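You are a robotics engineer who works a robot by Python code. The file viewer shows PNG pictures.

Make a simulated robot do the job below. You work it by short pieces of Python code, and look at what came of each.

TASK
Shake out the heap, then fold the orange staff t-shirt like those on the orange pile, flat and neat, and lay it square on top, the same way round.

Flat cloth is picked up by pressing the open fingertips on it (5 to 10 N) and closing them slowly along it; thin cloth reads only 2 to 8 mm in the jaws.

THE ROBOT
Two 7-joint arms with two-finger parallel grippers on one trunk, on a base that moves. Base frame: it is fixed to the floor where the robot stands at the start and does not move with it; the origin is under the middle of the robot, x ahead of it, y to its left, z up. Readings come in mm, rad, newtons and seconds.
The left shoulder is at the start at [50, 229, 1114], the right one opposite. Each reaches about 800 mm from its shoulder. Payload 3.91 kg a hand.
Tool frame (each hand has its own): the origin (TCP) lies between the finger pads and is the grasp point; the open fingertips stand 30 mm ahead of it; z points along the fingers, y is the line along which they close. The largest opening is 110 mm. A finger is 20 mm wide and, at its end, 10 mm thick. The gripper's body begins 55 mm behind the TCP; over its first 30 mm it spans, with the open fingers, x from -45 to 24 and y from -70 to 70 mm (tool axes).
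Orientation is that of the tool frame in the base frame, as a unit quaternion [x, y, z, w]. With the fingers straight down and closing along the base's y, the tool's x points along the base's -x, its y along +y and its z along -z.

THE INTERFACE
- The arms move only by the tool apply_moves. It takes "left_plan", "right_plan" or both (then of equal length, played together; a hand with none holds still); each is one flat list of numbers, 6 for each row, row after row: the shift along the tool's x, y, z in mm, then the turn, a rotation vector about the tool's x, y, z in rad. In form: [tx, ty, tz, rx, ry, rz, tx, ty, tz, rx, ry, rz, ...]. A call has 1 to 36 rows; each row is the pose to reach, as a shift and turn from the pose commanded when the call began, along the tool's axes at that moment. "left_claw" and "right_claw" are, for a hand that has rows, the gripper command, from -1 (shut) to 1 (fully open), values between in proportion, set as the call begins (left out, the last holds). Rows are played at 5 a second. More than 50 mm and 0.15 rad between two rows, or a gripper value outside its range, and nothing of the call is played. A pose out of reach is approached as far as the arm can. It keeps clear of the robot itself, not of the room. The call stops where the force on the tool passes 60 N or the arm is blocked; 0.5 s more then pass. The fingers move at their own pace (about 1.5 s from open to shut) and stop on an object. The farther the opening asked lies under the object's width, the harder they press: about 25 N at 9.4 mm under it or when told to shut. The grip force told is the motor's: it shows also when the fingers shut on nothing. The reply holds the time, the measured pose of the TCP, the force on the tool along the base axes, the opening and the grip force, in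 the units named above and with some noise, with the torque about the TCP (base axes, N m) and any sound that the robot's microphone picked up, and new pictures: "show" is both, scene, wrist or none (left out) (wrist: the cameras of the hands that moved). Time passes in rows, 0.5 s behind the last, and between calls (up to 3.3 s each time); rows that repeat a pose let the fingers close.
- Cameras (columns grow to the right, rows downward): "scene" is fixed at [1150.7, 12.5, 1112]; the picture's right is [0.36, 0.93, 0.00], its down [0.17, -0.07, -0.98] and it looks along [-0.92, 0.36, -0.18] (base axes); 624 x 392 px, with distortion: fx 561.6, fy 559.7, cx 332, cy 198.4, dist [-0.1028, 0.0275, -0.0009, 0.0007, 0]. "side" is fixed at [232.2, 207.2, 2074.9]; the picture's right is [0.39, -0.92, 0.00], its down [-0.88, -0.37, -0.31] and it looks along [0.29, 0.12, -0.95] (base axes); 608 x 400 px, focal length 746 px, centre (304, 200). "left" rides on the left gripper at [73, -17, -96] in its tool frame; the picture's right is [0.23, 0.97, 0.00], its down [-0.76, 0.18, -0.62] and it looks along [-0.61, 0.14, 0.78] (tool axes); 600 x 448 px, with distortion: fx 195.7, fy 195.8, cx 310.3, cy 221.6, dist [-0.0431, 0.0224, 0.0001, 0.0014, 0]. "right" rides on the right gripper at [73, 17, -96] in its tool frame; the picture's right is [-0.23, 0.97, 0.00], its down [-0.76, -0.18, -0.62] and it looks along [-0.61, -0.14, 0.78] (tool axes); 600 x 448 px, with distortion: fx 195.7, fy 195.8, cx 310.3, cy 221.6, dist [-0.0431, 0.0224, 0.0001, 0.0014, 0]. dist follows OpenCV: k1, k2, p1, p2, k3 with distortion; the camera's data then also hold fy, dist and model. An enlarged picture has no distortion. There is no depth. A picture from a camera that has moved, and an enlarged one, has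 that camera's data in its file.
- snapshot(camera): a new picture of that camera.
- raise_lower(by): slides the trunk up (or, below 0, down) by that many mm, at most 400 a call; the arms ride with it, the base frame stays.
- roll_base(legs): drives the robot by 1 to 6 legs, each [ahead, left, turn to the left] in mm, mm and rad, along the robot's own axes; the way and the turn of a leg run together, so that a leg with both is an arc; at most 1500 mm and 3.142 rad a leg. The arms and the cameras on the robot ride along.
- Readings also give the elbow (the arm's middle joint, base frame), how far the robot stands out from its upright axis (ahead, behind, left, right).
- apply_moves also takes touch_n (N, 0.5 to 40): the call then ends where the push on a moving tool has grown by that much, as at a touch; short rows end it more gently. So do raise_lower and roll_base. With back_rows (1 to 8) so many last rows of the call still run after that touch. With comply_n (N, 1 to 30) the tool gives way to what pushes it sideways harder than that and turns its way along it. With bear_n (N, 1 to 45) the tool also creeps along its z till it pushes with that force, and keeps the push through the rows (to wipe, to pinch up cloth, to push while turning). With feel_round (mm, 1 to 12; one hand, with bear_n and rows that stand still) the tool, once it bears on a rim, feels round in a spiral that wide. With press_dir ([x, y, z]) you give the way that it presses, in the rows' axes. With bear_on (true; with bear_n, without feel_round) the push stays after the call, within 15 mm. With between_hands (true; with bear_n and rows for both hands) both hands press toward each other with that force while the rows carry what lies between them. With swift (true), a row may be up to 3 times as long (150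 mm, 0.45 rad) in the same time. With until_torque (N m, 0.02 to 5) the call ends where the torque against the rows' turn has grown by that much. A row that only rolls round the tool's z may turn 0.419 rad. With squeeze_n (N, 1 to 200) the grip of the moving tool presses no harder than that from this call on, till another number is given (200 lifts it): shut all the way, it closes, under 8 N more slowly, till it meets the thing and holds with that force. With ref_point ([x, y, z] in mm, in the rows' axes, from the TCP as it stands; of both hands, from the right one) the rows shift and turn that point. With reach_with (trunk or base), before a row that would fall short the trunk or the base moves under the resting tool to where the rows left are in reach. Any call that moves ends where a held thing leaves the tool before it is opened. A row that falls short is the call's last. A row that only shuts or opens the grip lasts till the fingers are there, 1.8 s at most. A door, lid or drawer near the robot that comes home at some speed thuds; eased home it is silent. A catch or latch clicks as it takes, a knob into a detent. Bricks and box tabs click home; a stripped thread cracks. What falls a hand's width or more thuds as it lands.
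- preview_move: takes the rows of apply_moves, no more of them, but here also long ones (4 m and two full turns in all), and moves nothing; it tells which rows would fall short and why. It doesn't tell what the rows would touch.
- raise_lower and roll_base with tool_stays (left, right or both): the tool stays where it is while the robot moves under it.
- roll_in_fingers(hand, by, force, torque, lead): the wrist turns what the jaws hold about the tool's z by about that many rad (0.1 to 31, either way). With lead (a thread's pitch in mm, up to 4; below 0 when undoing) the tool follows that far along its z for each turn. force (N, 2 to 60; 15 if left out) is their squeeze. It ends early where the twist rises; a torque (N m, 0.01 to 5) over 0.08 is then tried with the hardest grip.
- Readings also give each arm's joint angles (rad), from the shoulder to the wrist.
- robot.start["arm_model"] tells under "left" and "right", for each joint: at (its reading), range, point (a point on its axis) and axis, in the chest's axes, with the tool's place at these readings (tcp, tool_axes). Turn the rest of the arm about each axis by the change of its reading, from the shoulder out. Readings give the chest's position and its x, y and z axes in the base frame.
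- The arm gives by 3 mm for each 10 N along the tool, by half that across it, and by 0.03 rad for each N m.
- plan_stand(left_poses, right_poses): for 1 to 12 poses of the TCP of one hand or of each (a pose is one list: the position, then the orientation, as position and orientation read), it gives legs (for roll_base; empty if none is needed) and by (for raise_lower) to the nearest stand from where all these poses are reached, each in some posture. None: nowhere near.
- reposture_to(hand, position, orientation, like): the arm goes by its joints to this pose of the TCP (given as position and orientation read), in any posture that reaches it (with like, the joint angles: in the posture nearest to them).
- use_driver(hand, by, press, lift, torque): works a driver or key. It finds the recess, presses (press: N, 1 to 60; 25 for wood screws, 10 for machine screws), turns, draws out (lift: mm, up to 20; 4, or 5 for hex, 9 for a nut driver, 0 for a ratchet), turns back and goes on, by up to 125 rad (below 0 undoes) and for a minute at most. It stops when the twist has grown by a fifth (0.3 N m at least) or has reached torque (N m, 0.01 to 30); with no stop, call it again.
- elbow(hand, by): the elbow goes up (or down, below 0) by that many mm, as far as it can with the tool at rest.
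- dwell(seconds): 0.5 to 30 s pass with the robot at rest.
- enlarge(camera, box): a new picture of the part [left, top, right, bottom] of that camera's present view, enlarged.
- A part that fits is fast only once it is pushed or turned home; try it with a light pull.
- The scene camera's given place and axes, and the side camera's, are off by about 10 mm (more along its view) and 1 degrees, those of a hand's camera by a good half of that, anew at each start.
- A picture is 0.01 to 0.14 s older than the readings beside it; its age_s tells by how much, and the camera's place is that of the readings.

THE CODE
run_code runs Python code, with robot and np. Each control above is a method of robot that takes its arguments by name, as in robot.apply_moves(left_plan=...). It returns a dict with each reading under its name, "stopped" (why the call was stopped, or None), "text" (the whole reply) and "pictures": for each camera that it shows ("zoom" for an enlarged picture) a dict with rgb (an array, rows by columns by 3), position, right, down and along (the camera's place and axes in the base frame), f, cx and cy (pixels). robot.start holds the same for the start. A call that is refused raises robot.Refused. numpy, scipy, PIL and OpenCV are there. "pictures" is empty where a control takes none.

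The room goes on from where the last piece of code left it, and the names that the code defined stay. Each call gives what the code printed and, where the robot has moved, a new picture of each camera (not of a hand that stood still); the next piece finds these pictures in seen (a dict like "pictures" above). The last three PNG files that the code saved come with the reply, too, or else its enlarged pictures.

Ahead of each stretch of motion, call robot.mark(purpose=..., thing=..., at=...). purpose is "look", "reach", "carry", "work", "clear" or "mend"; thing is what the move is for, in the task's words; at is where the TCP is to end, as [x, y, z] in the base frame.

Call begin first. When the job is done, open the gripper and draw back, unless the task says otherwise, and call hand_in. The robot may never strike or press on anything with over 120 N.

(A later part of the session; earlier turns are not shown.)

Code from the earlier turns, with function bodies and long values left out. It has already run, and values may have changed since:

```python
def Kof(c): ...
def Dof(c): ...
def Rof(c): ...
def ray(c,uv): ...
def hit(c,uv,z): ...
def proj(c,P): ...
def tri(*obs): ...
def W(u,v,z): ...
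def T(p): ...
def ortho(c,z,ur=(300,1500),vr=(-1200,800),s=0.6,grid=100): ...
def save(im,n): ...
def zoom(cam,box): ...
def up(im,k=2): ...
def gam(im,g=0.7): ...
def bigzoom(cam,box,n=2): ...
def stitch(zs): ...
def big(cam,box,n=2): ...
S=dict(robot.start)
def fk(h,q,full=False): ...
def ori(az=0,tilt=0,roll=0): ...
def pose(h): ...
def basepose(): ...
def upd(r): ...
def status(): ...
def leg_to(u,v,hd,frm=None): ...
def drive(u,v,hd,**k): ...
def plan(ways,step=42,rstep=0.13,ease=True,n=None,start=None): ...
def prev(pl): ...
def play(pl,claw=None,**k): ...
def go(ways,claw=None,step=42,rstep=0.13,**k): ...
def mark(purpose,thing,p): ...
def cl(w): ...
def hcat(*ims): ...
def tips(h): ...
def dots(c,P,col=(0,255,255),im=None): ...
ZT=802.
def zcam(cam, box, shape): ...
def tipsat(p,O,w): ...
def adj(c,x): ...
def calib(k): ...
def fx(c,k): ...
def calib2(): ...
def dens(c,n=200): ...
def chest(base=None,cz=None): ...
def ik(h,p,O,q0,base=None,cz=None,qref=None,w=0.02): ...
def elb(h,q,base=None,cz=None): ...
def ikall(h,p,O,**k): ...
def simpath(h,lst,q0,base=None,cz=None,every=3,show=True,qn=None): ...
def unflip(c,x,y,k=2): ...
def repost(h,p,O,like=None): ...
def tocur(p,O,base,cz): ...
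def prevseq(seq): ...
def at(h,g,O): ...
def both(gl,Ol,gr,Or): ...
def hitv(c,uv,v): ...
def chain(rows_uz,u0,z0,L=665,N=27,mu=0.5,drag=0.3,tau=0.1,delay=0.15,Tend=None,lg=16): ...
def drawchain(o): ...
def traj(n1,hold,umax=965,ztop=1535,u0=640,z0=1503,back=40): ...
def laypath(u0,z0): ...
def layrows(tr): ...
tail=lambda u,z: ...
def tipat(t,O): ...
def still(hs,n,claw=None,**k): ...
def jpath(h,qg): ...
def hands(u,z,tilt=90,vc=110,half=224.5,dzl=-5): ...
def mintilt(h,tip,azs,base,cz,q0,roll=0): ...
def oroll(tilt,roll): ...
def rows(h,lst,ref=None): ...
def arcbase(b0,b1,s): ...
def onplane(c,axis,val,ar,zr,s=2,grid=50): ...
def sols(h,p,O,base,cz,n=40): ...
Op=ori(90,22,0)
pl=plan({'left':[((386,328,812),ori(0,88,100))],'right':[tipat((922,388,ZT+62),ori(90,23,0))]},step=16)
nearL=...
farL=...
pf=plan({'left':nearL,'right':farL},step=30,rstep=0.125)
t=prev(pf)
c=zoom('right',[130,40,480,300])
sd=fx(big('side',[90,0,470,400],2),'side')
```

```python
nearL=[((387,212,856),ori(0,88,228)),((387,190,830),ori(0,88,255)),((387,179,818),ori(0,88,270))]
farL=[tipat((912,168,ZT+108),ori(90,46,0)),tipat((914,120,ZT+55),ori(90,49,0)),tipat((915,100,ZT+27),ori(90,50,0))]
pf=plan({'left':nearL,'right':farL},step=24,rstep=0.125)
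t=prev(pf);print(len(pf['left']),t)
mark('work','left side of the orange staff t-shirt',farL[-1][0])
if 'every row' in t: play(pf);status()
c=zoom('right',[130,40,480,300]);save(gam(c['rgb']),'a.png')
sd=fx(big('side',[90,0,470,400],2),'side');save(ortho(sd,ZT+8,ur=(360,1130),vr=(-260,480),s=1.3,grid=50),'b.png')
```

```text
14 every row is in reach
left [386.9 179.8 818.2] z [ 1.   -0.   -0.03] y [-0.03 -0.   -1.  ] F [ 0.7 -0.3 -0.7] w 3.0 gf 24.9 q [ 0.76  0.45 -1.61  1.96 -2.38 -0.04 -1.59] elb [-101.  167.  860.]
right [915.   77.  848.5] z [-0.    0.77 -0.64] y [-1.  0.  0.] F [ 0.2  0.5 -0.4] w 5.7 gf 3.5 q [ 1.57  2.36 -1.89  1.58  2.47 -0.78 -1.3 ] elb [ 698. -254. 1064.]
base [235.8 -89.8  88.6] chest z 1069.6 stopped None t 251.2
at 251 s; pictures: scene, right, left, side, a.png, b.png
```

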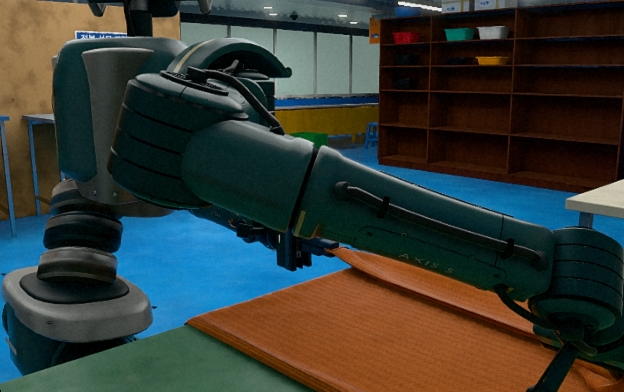

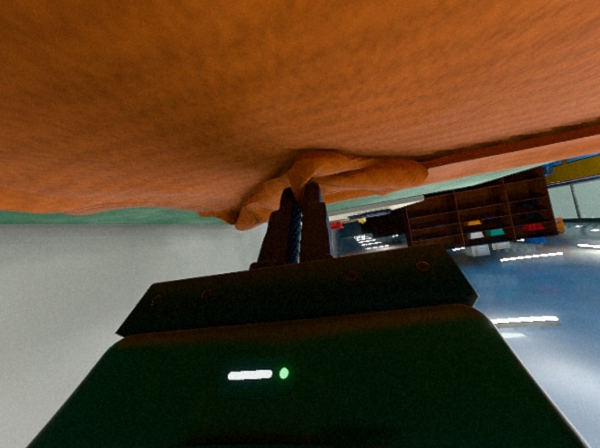

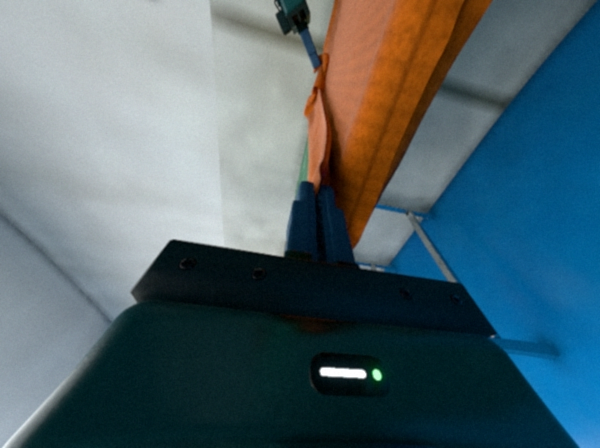

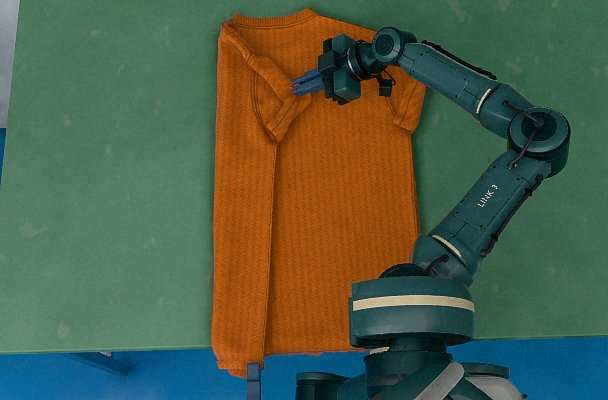

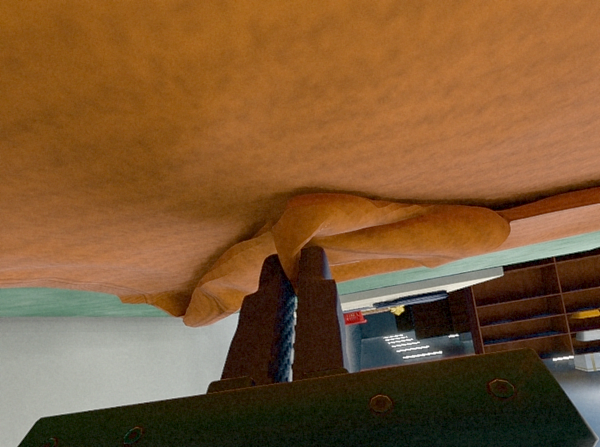

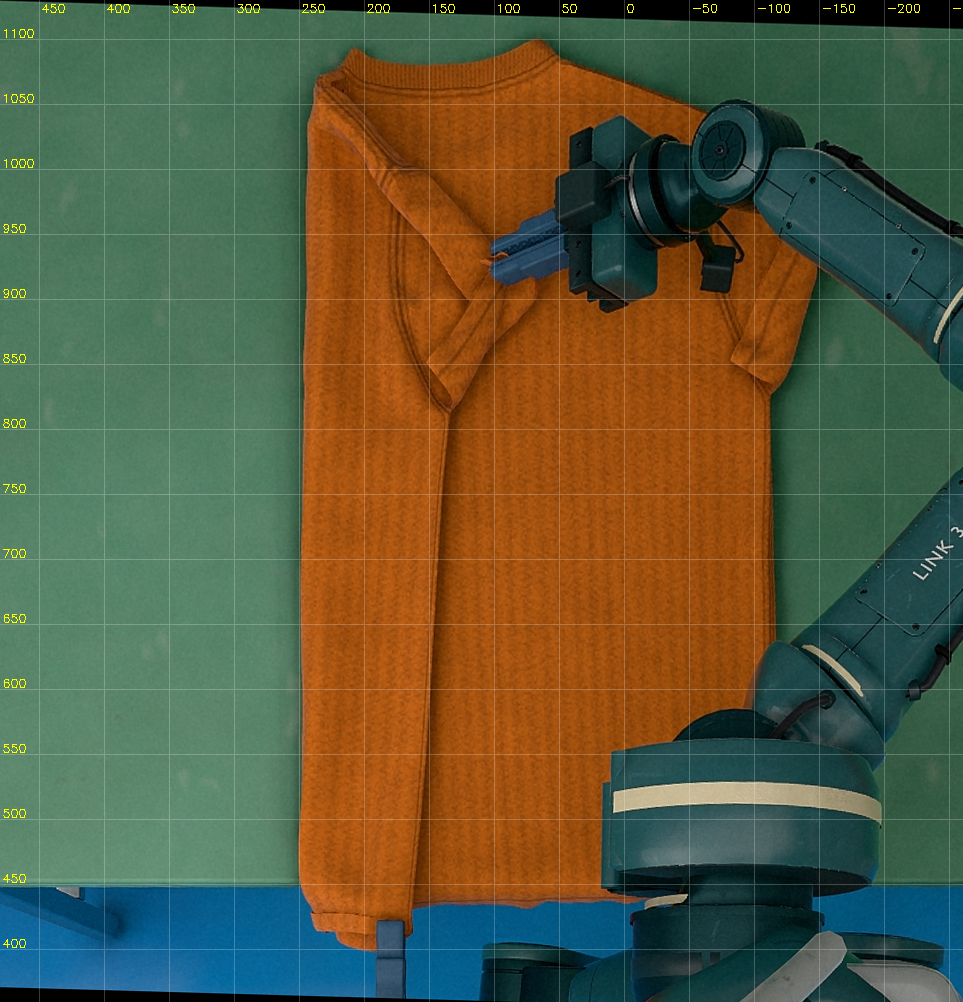

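```python
nearL=[((387,212,856),ori(0,88,232)),((387,243,880),ori(0,88,205))]
farL=[tipat((917,190,ZT+115),ori(90,45,0)),tipat((920,290,ZT+143),ori(90,38,0))]
pf=plan({'left':nearL,'right':farL},step=28,rstep=0.125)
t=prev(pf);print(len(pf['left']),t)
mark('mend','left side of the orange staff t-shirt',tipat((922,122,ZT+28),ori(90,50,0))[0])
if 'every row' in t: play(pf);status()
c=zoom('right',[130,20,480,280]);save(gam(c['rgb']),'a.png')
sd=fx(big('side',[90,0,470,400],2),'side');save(ortho(sd,ZT+8,ur=(360,1130),vr=(-260,480),s=1.3,grid=50),'b.png')
```

```text
11 every row is in reach
left [387.  243.8 880.5] z [ 1.   -0.   -0.04] y [-0.02 -0.91 -0.42] F [ 0.7 -0.3 -0.8] w 3.0 gf 25.3 q [ 1.19  0.43 -1.78  1.93 -1.82 -0.18 -0.64] elb [-94. 237. 959.]
right [919.4 270.9 968.1] z [ 0.    0.62 -0.78] y [-1.   -0.   -0.01] F [ 0.1 -0.  -1. ] w 5.4 gf 3.4 q [ 0.9   1.89 -1.01  1.4   2.13 -0.93 -0.6 ] elb [ 767. -107. 1129.]
base [235.8 -89.8  88.6] chest z 1069.5 stopped None t 254.0
at 255 s; pictures: scene, right, left, side, a.png, b.png
```

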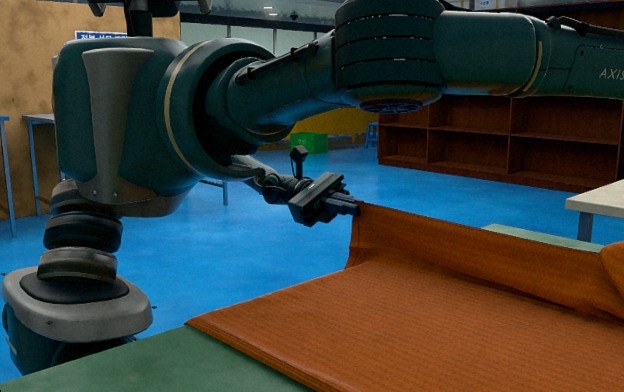

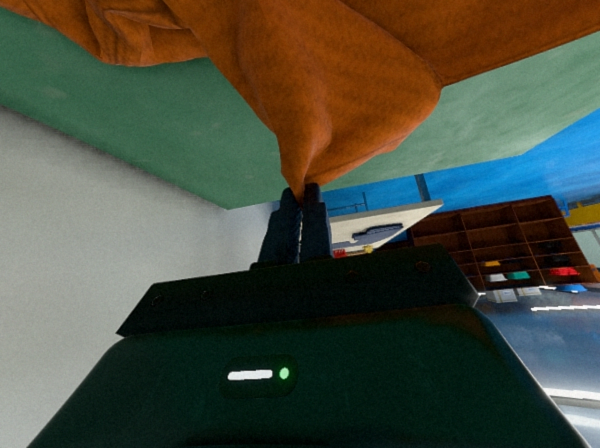

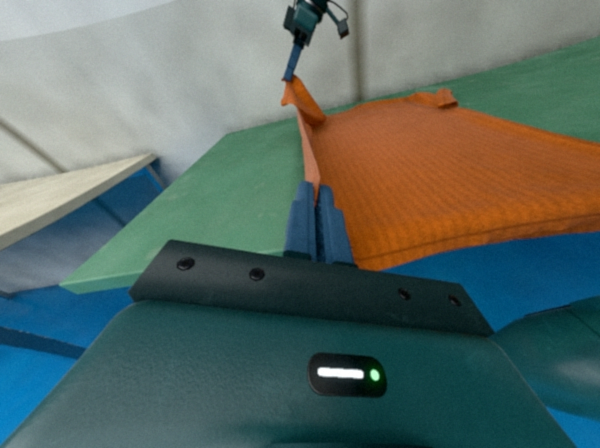

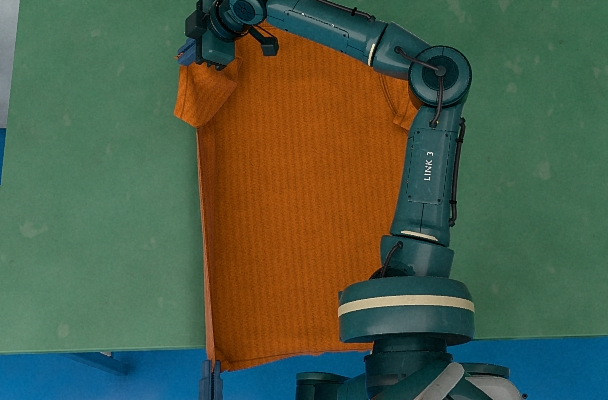

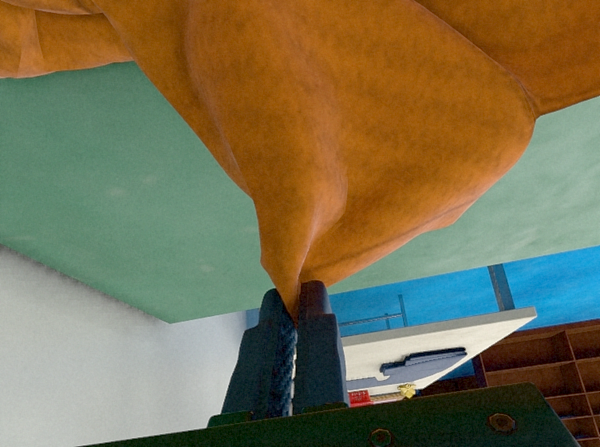

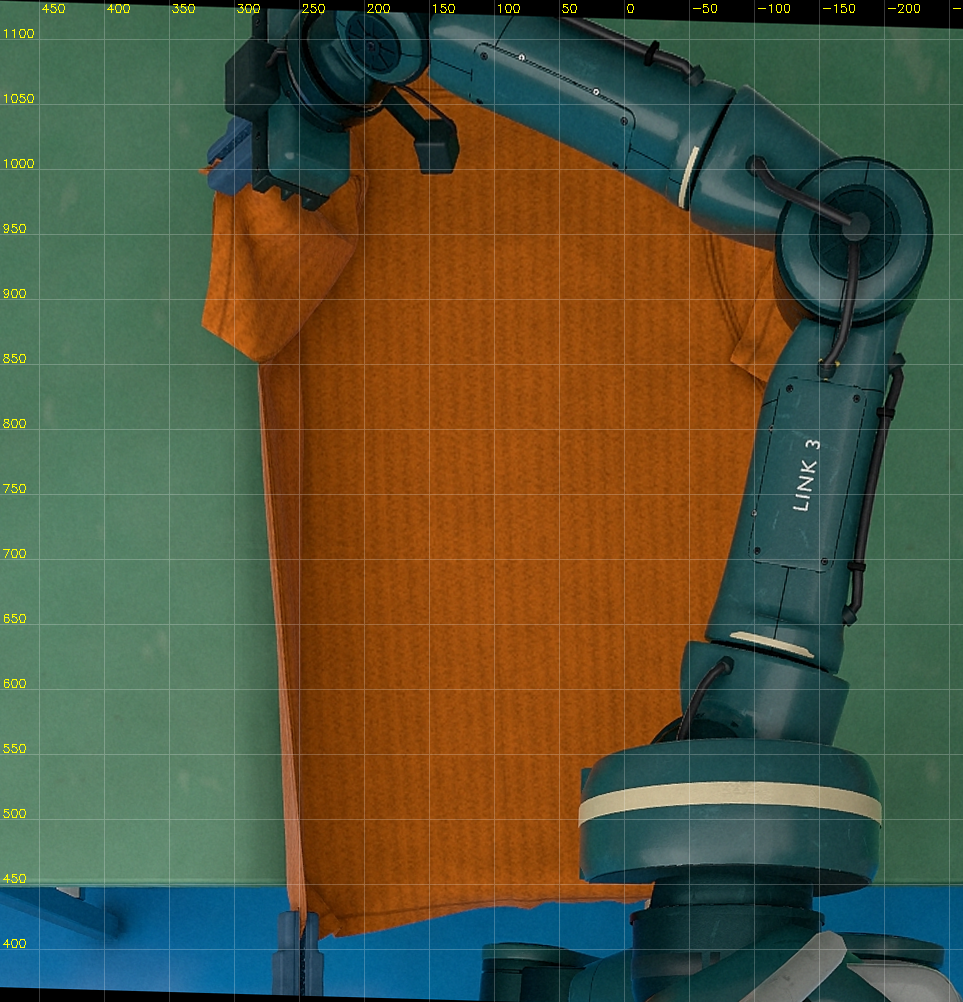

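```python
pf=plan({'left':[((387,250,882),ori(0,88,195))],'right':[tipat((898,312,ZT+180),ori(90,36,0))]},step=14)
t=prev(pf);print(len(pf['left']),t)
if 'every row' in t: play(pf);status()
c=zoom('right',[60,0,480,300]);save(gam(c['rgb']),'a.png')
c=zoom('left',[240,40,400,160]);save(gam(c['rgb']),'c.png')
sd=fx(big('side',[90,0,470,400],2),'side');save(ortho(sd,ZT+8,ur=(360,1130),vr=(-260,480),s=1.3,grid=50),'b.png')
```

```text
5 every row is in reach
left [387.3 249.7 881.8] z [ 1.   -0.   -0.03] y [-0.01 -0.96 -0.26] F [ 0.9 -0.4 -0.8] w 3.0 gf 25.0 q [ 1.25  0.42 -1.84  1.92 -1.81 -0.23 -0.44] elb [-91. 244. 974.]
right [ 897.9  294.4 1006.4] z [ 0.    0.59 -0.81] y [-1.  0.  0.] F [ 0.3  0.2 -1.1] w 5.4 gf 4.0 q [ 0.82  1.83 -0.76  1.4   1.97 -1.09 -0.41] elb [ 771.  -88. 1125.]
base [235.8 -89.8  88.6] chest z 1069.5 stopped None t 256.3
at 257 s; pictures: scene, right, left, side, a.png, c.png, b.png
```

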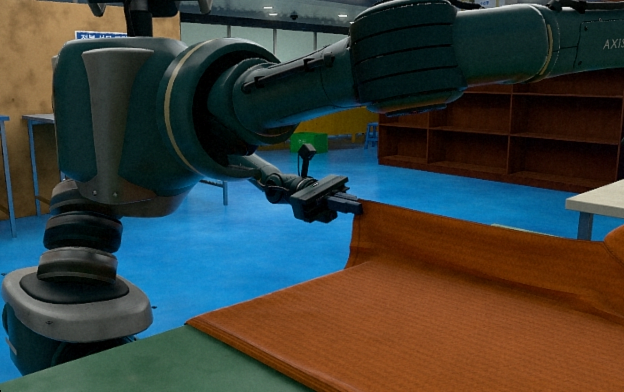

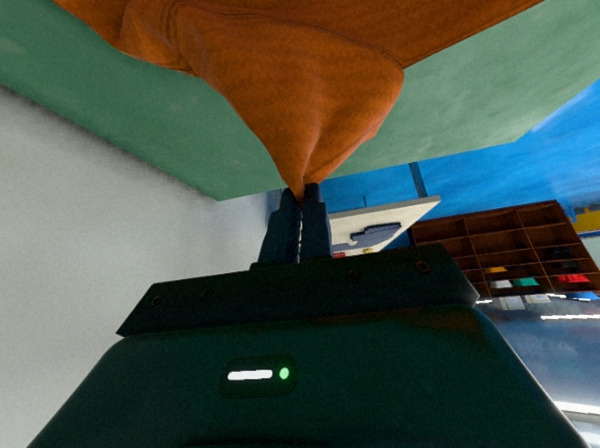

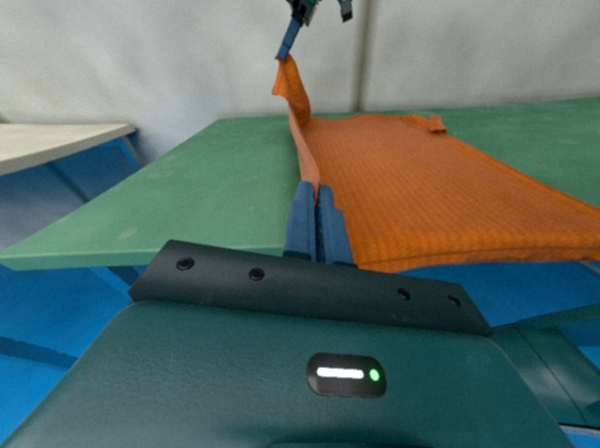

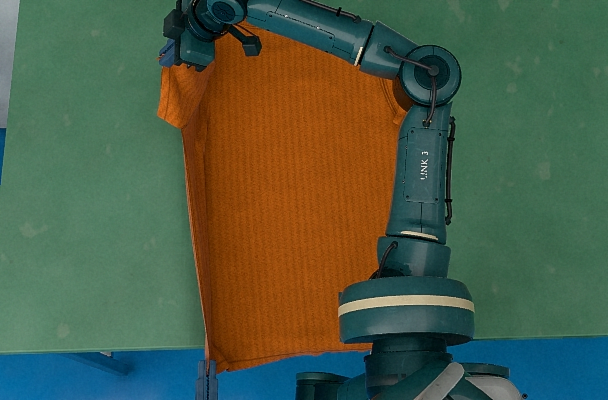

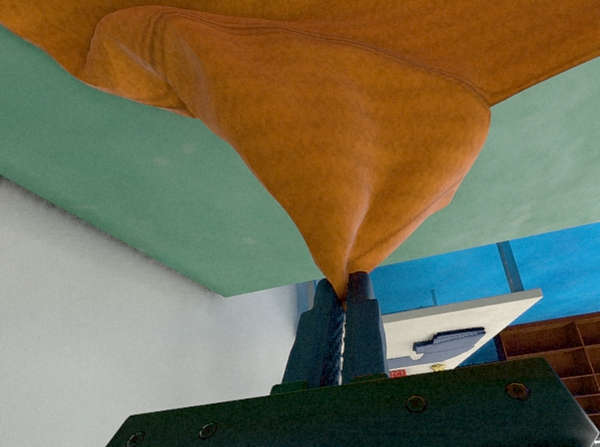

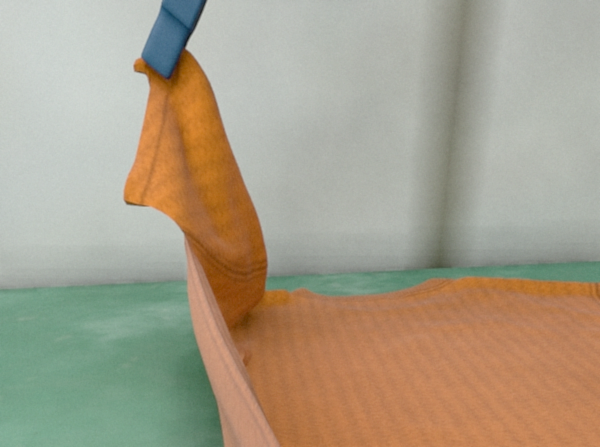

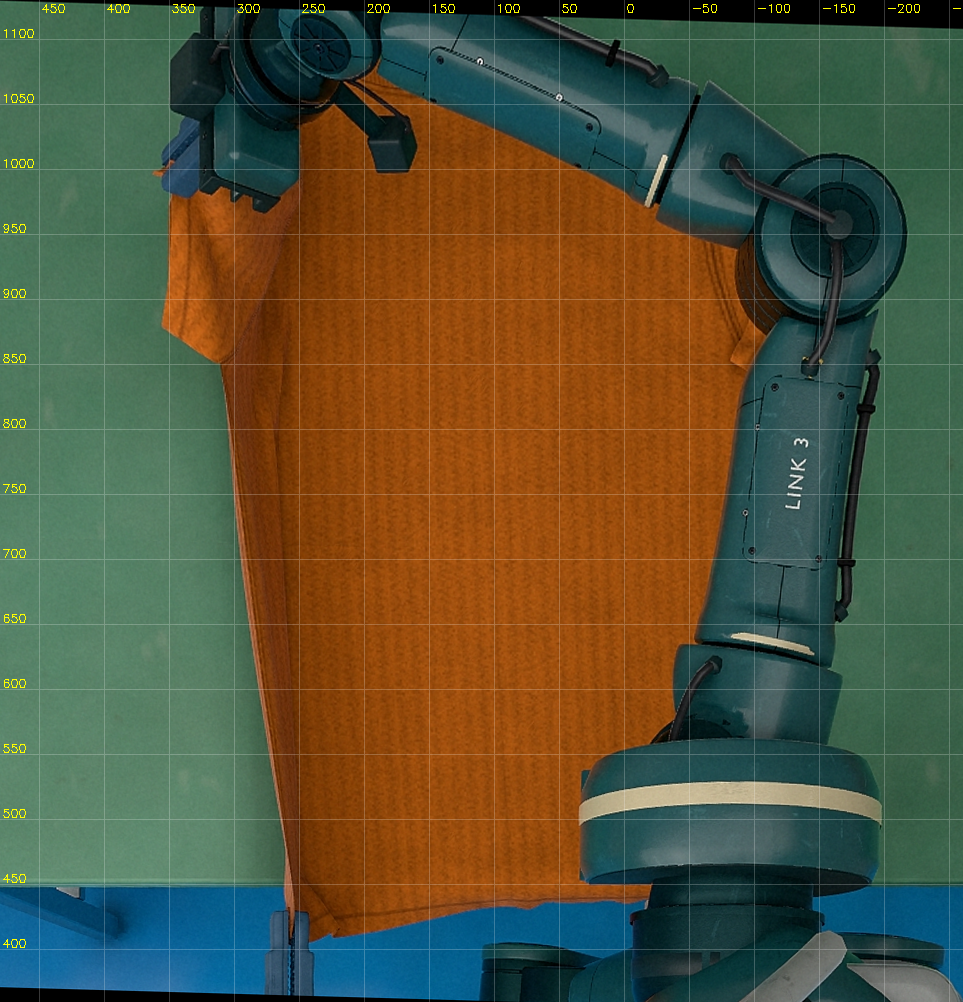

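```python
nearL=[((387,236,876),ori(0,88,205)),((387,210,856),ori(0,88,230)),((387,187,830),ori(0,88,256)),((387,176,818),ori(0,88,270))]
farL=[tipat((898,262,ZT+170),ori(90,40,0)),tipat((901,195,ZT+115),ori(90,45,0)),tipat((903,137,ZT+58),ori(90,49,0)),tipat((904,110,ZT+30),ori(90,50,0))]
pf=plan({'left':nearL,'right':farL},step=26,rstep=0.125)
t=prev(pf);print(len(pf['left']),t)
mark('work','left side of the orange staff t-shirt',farL[-1][0])
if 'every row' in t: play(pf);status()
c=zoom('right',[130,40,480,300]);save(gam(c['rgb']),'a.png')
sd=fx(big('side',[90,0,470,400],2),'side');save(ortho(sd,ZT+8,ur=(360,1130),vr=(-260,480),s=1.3,grid=50),'b.png')
```

```text
13 every row is in reach
left [387.2 175.3 817.2] z [ 1.    0.01 -0.04] y [-0.04 -0.01 -1.  ] F [ 0.6 -0.3 -0.4] w 3.0 gf 25.1 q [ 0.72  0.45 -1.58  1.97 -2.37 -0.   -1.63] elb [-101.  159.  852.]
right [903.6  87.1 852.9] z [ 0.    0.76 -0.65] y [-1.  0.  0.] F [ 0.3  0.6 -0.7] w 5.7 gf 3.6 q [ 1.54  2.36 -1.86  1.65  2.43 -0.74 -1.23] elb [ 697. -255. 1070.]
base [235.7 -89.8  88.8] chest z 1068.6 stopped None t 259.6
at 260 s; pictures: scene, right, left, side, a.png, b.png
```

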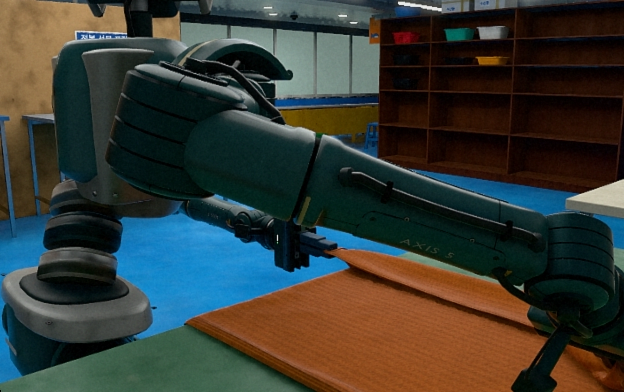

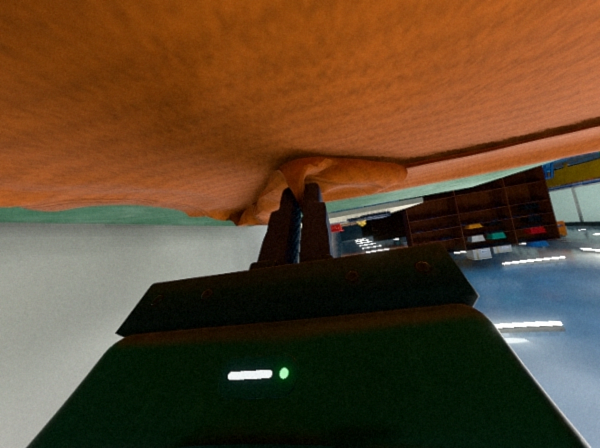

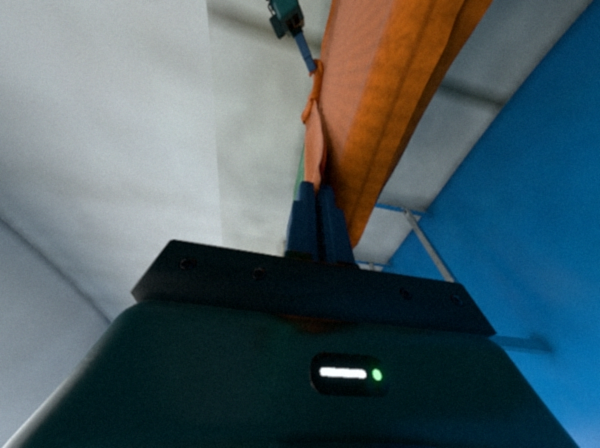

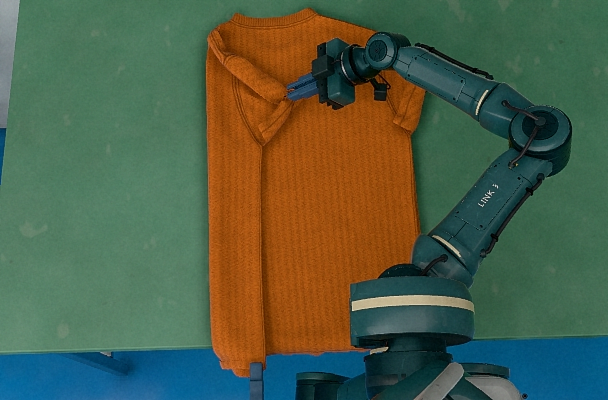

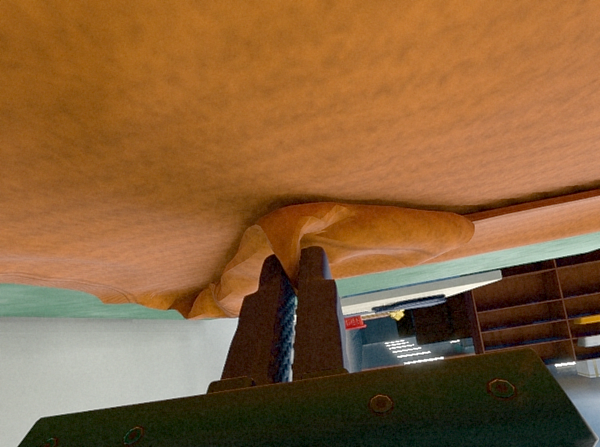

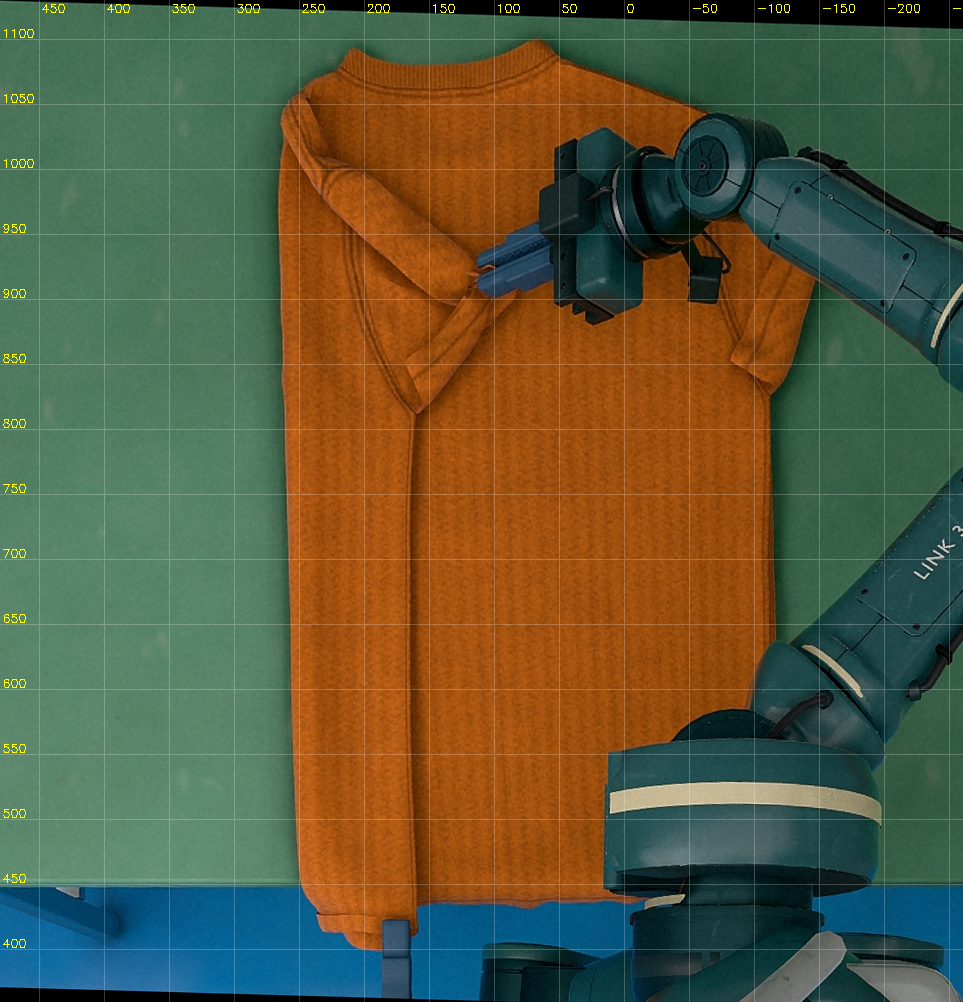

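```python
pf=plan({'left':[((388,170,816),ori(0,88,270))],'right':[tipat((906,95,ZT+22),ori(90,50,0))]},step=6)
t=prev(pf);print(len(pf['left']),t)
if 'every row' in t: play(pf);status()
c=zoom('left',[260,20,380,200]);save(gam(c['rgb']),'c.png')
sd=fx(big('side',[180,0,380,160],2),'side');save(gam(ortho(sd,ZT+10,ur=(780,1120),vr=(20,300),s=3,grid=50)),'b.png')
```

```text
5 every row is in reach
left [387.8 170.2 816.7] z [ 1.   -0.   -0.03] y [-0.03 -0.   -1.  ] F [ 0.8 -0.2 -0.6] w 3.0 gf 25.3 q [ 0.72  0.45 -1.59  1.97 -2.37 -0.01 -1.63] elb [-101.  159.  851.]
right [906.5  71.5 843.6] z [-0.    0.77 -0.64] y [-1. -0. -0.] F [ 0.2  0.6 -0.5] w 5.7 gf 3.9 q [ 1.59  2.39 -1.9   1.61  2.44 -0.78 -1.3 ] elb [ 690. -261. 1058.]
base [235.8 -89.8  88.6] chest z 1068.6 stopped None t 261.5
at 261 s; pictures: scene, right, left, side, c.png, b.png
```

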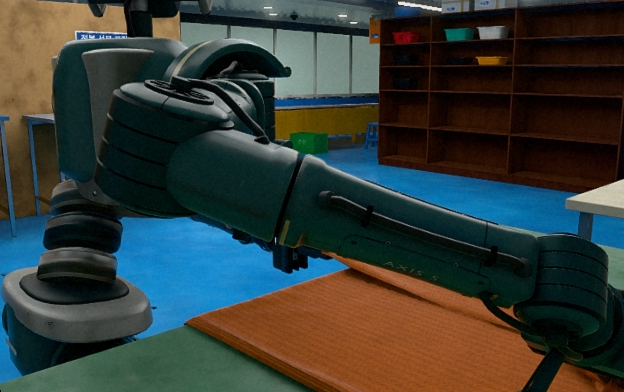

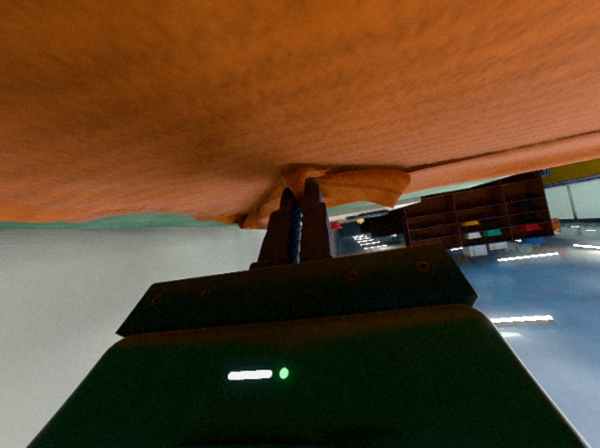

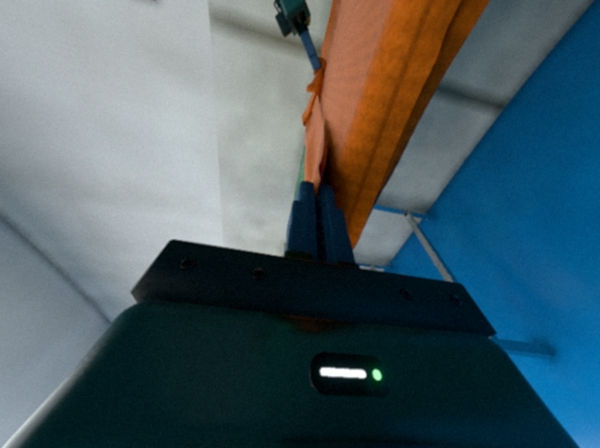

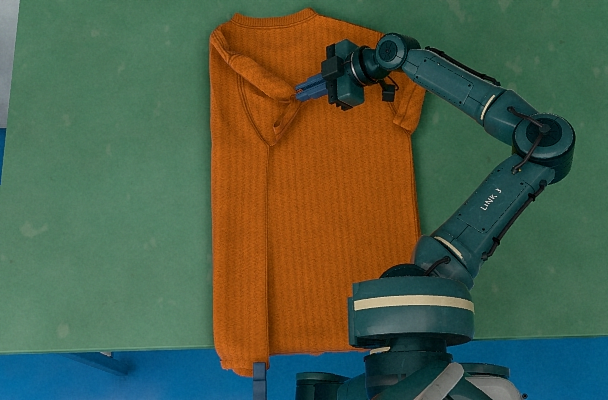

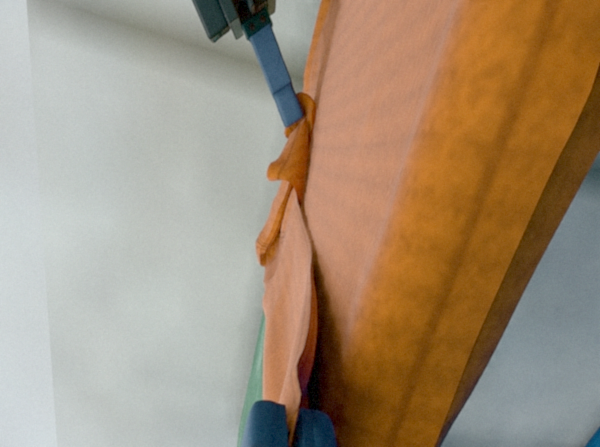

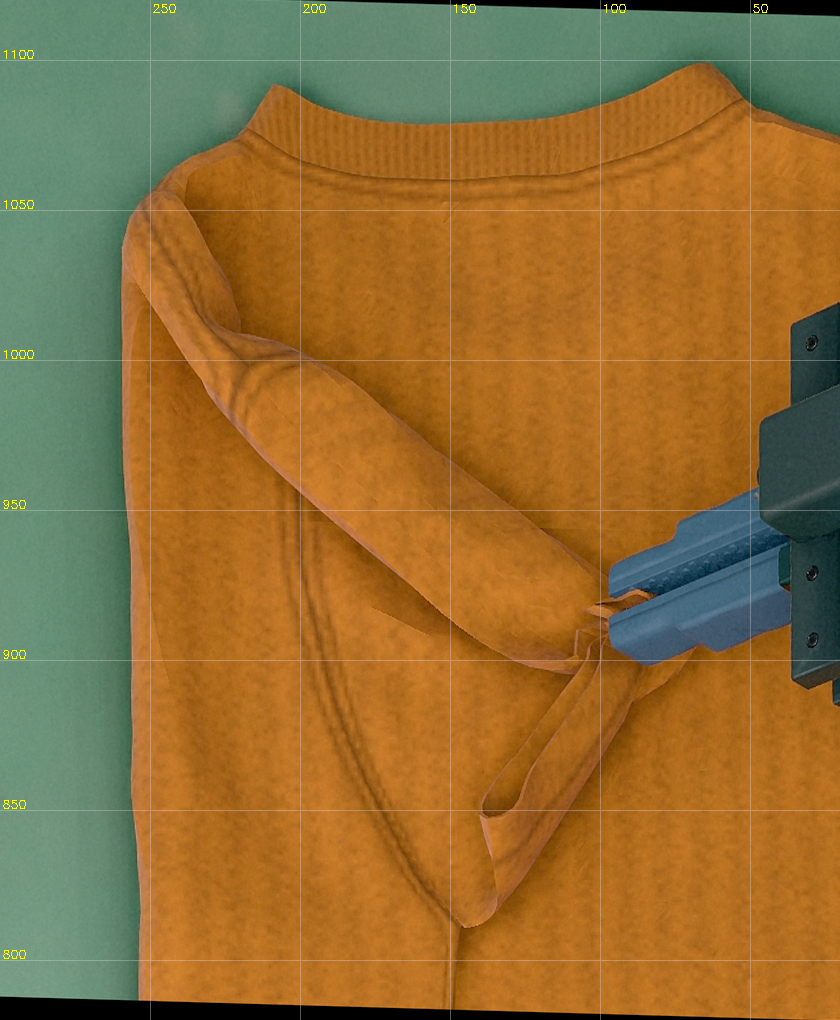

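```python
pl=plan({'left':[((372,170,816),None),((358,168,812),None)],'right':[tipat((906,78,ZT+36),ori(90,49,0)),tipat((925,55,ZT+95),ori(90,38,0))]},step=20)
pl={h:[pose(h)]*3+pl[h] for h in pl}
t=prev(pl);print(t)
mark('clear','orange staff t-shirt',pl['right'][-1][0])
if 'every row' in t: play(pl,claw={'left':cl(20),'right':cl(50)});status()
c=zoom('left',[240,20,480,260]);save(gam(c['rgb']),'c.png')
sd=fx(big('side',[90,0,470,400],2),'side');save(ortho(sd,ZT+8,ur=(360,1130),vr=(-260,480),s=1.3,grid=50),'b.png')
for vb in(-345,-360):
    B=(236,vb,89)
    nearR=[((405,-110,795),ori(0,88,270)),((395,-70,848),ori(0,88,220)),((392,-20,880),ori(0,88,180)),((390,20,855),ori(0,88,140)),((390,52,828),ori(0,88,105)),((390,70,817),ori(0,88,90))]
    farR=[tipat((975,-160,ZT),ori(90,35,0)),tipat((950,-150,ZT+80),ori(90,35,0)),tipat((922,-10,ZT+175),ori(90,32,0)),tipat((920,70,ZT+112),ori(90,30,0)),tipat((918,135,ZT+55),ori(90,30,0)),tipat((918,165,ZT+22),ori(90,30,0))]
    print(vb,prevseq([(B,1069,{'left':l,'right':r}) for l,r in zip(nearR,farR)])[:400])
```

```text
every row is in reach
left [358.1 168.4 812.3] z [ 1.   -0.   -0.03] y [-0.03 -0.   -1.  ] F [ 0.5 -0.6 -0.4] w 20.0 gf 0.0 q [ 0.75  0.55 -1.65  2.02 -2.37 -0.09 -1.62] elb [-129.  157.  868.]
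right [925.4  37.  920.3] z [-0.    0.62 -0.79] y [-1.  0.  0.] F [ 0.3  0.3 -0.8] w 50.2 gf 0.0 q [ 1.27  2.4  -1.6   1.58  2.4  -0.97 -1.13] elb [ 688. -254. 1133.]
base [235.8 -89.8  88.6] chest z 1070.4 stopped None t 264.4
-345 every row is in reach
-360 every row is in reach
at 265 s; pictures: scene, right, left, side, c.png, b.png
```

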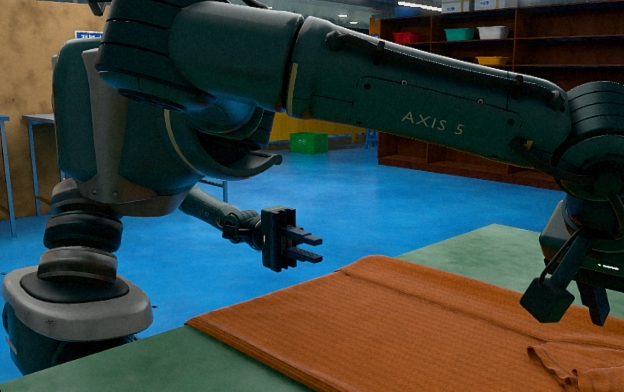

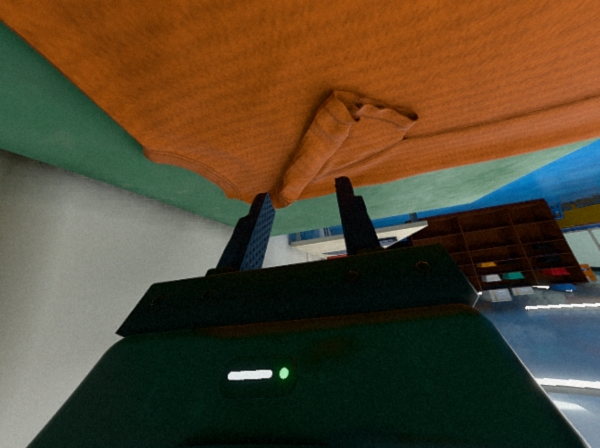

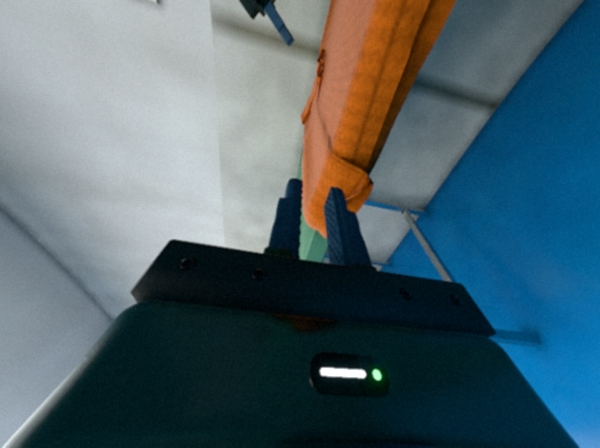

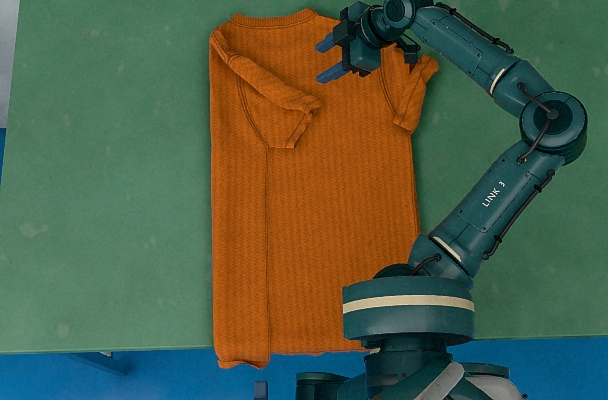

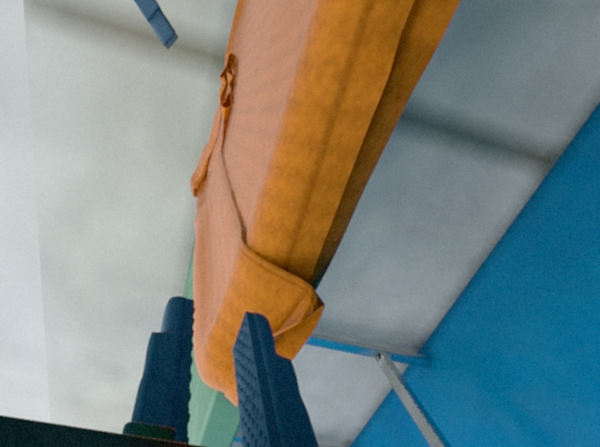

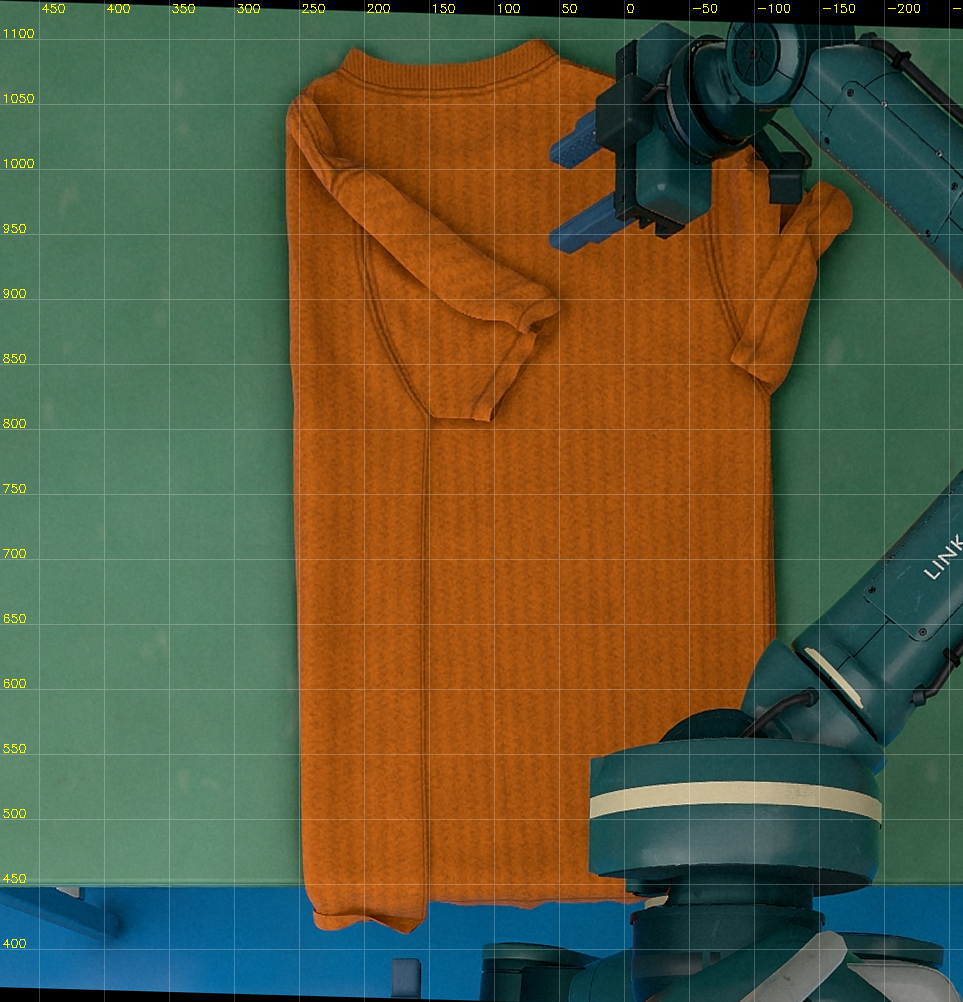

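```python
mark('reach','right sleeve and hem corner of the orange staff t-shirt',(925,-225,920))
drive(236,-352,89);status()
c=zoom('left',[240,20,480,260]);save(gam(c['rgb']),'c.png')
cr=zoom('right',[130,30,430,255]);save(gam(cr['rgb']),'a.png')
sd=fx(big('side',[90,0,520,400],2),'side');save(ortho(sd,ZT+8,ur=(360,1130),vr=(-360,380),s=1.3,grid=50),'b.png')
```

```text
left [357.  -91.8 811.7] z [ 1.    0.01 -0.03] y [-0.03  0.   -1.  ] F [ 1.1 -0.2 -0.5] w 20.0 gf 0.2 q [ 0.75  0.55 -1.65  2.02 -2.37 -0.09 -1.63] elb [-129. -106.  868.]
right [ 925.  -218.9  920.4] z [-0.    0.62 -0.79] y [-1. -0.  0.] F [ 0.3  0.2 -0.6] w 50.2 gf 0.1 q [ 1.28  2.4  -1.6   1.58  2.4  -0.97 -1.13] elb [ 690. -512. 1133.]
base [ 240.6 -351.9   89.2] chest z 1070.4 stopped None t 266.9
at 267 s; pictures: scene, right, left, side, c.png, a.png, b.png
```

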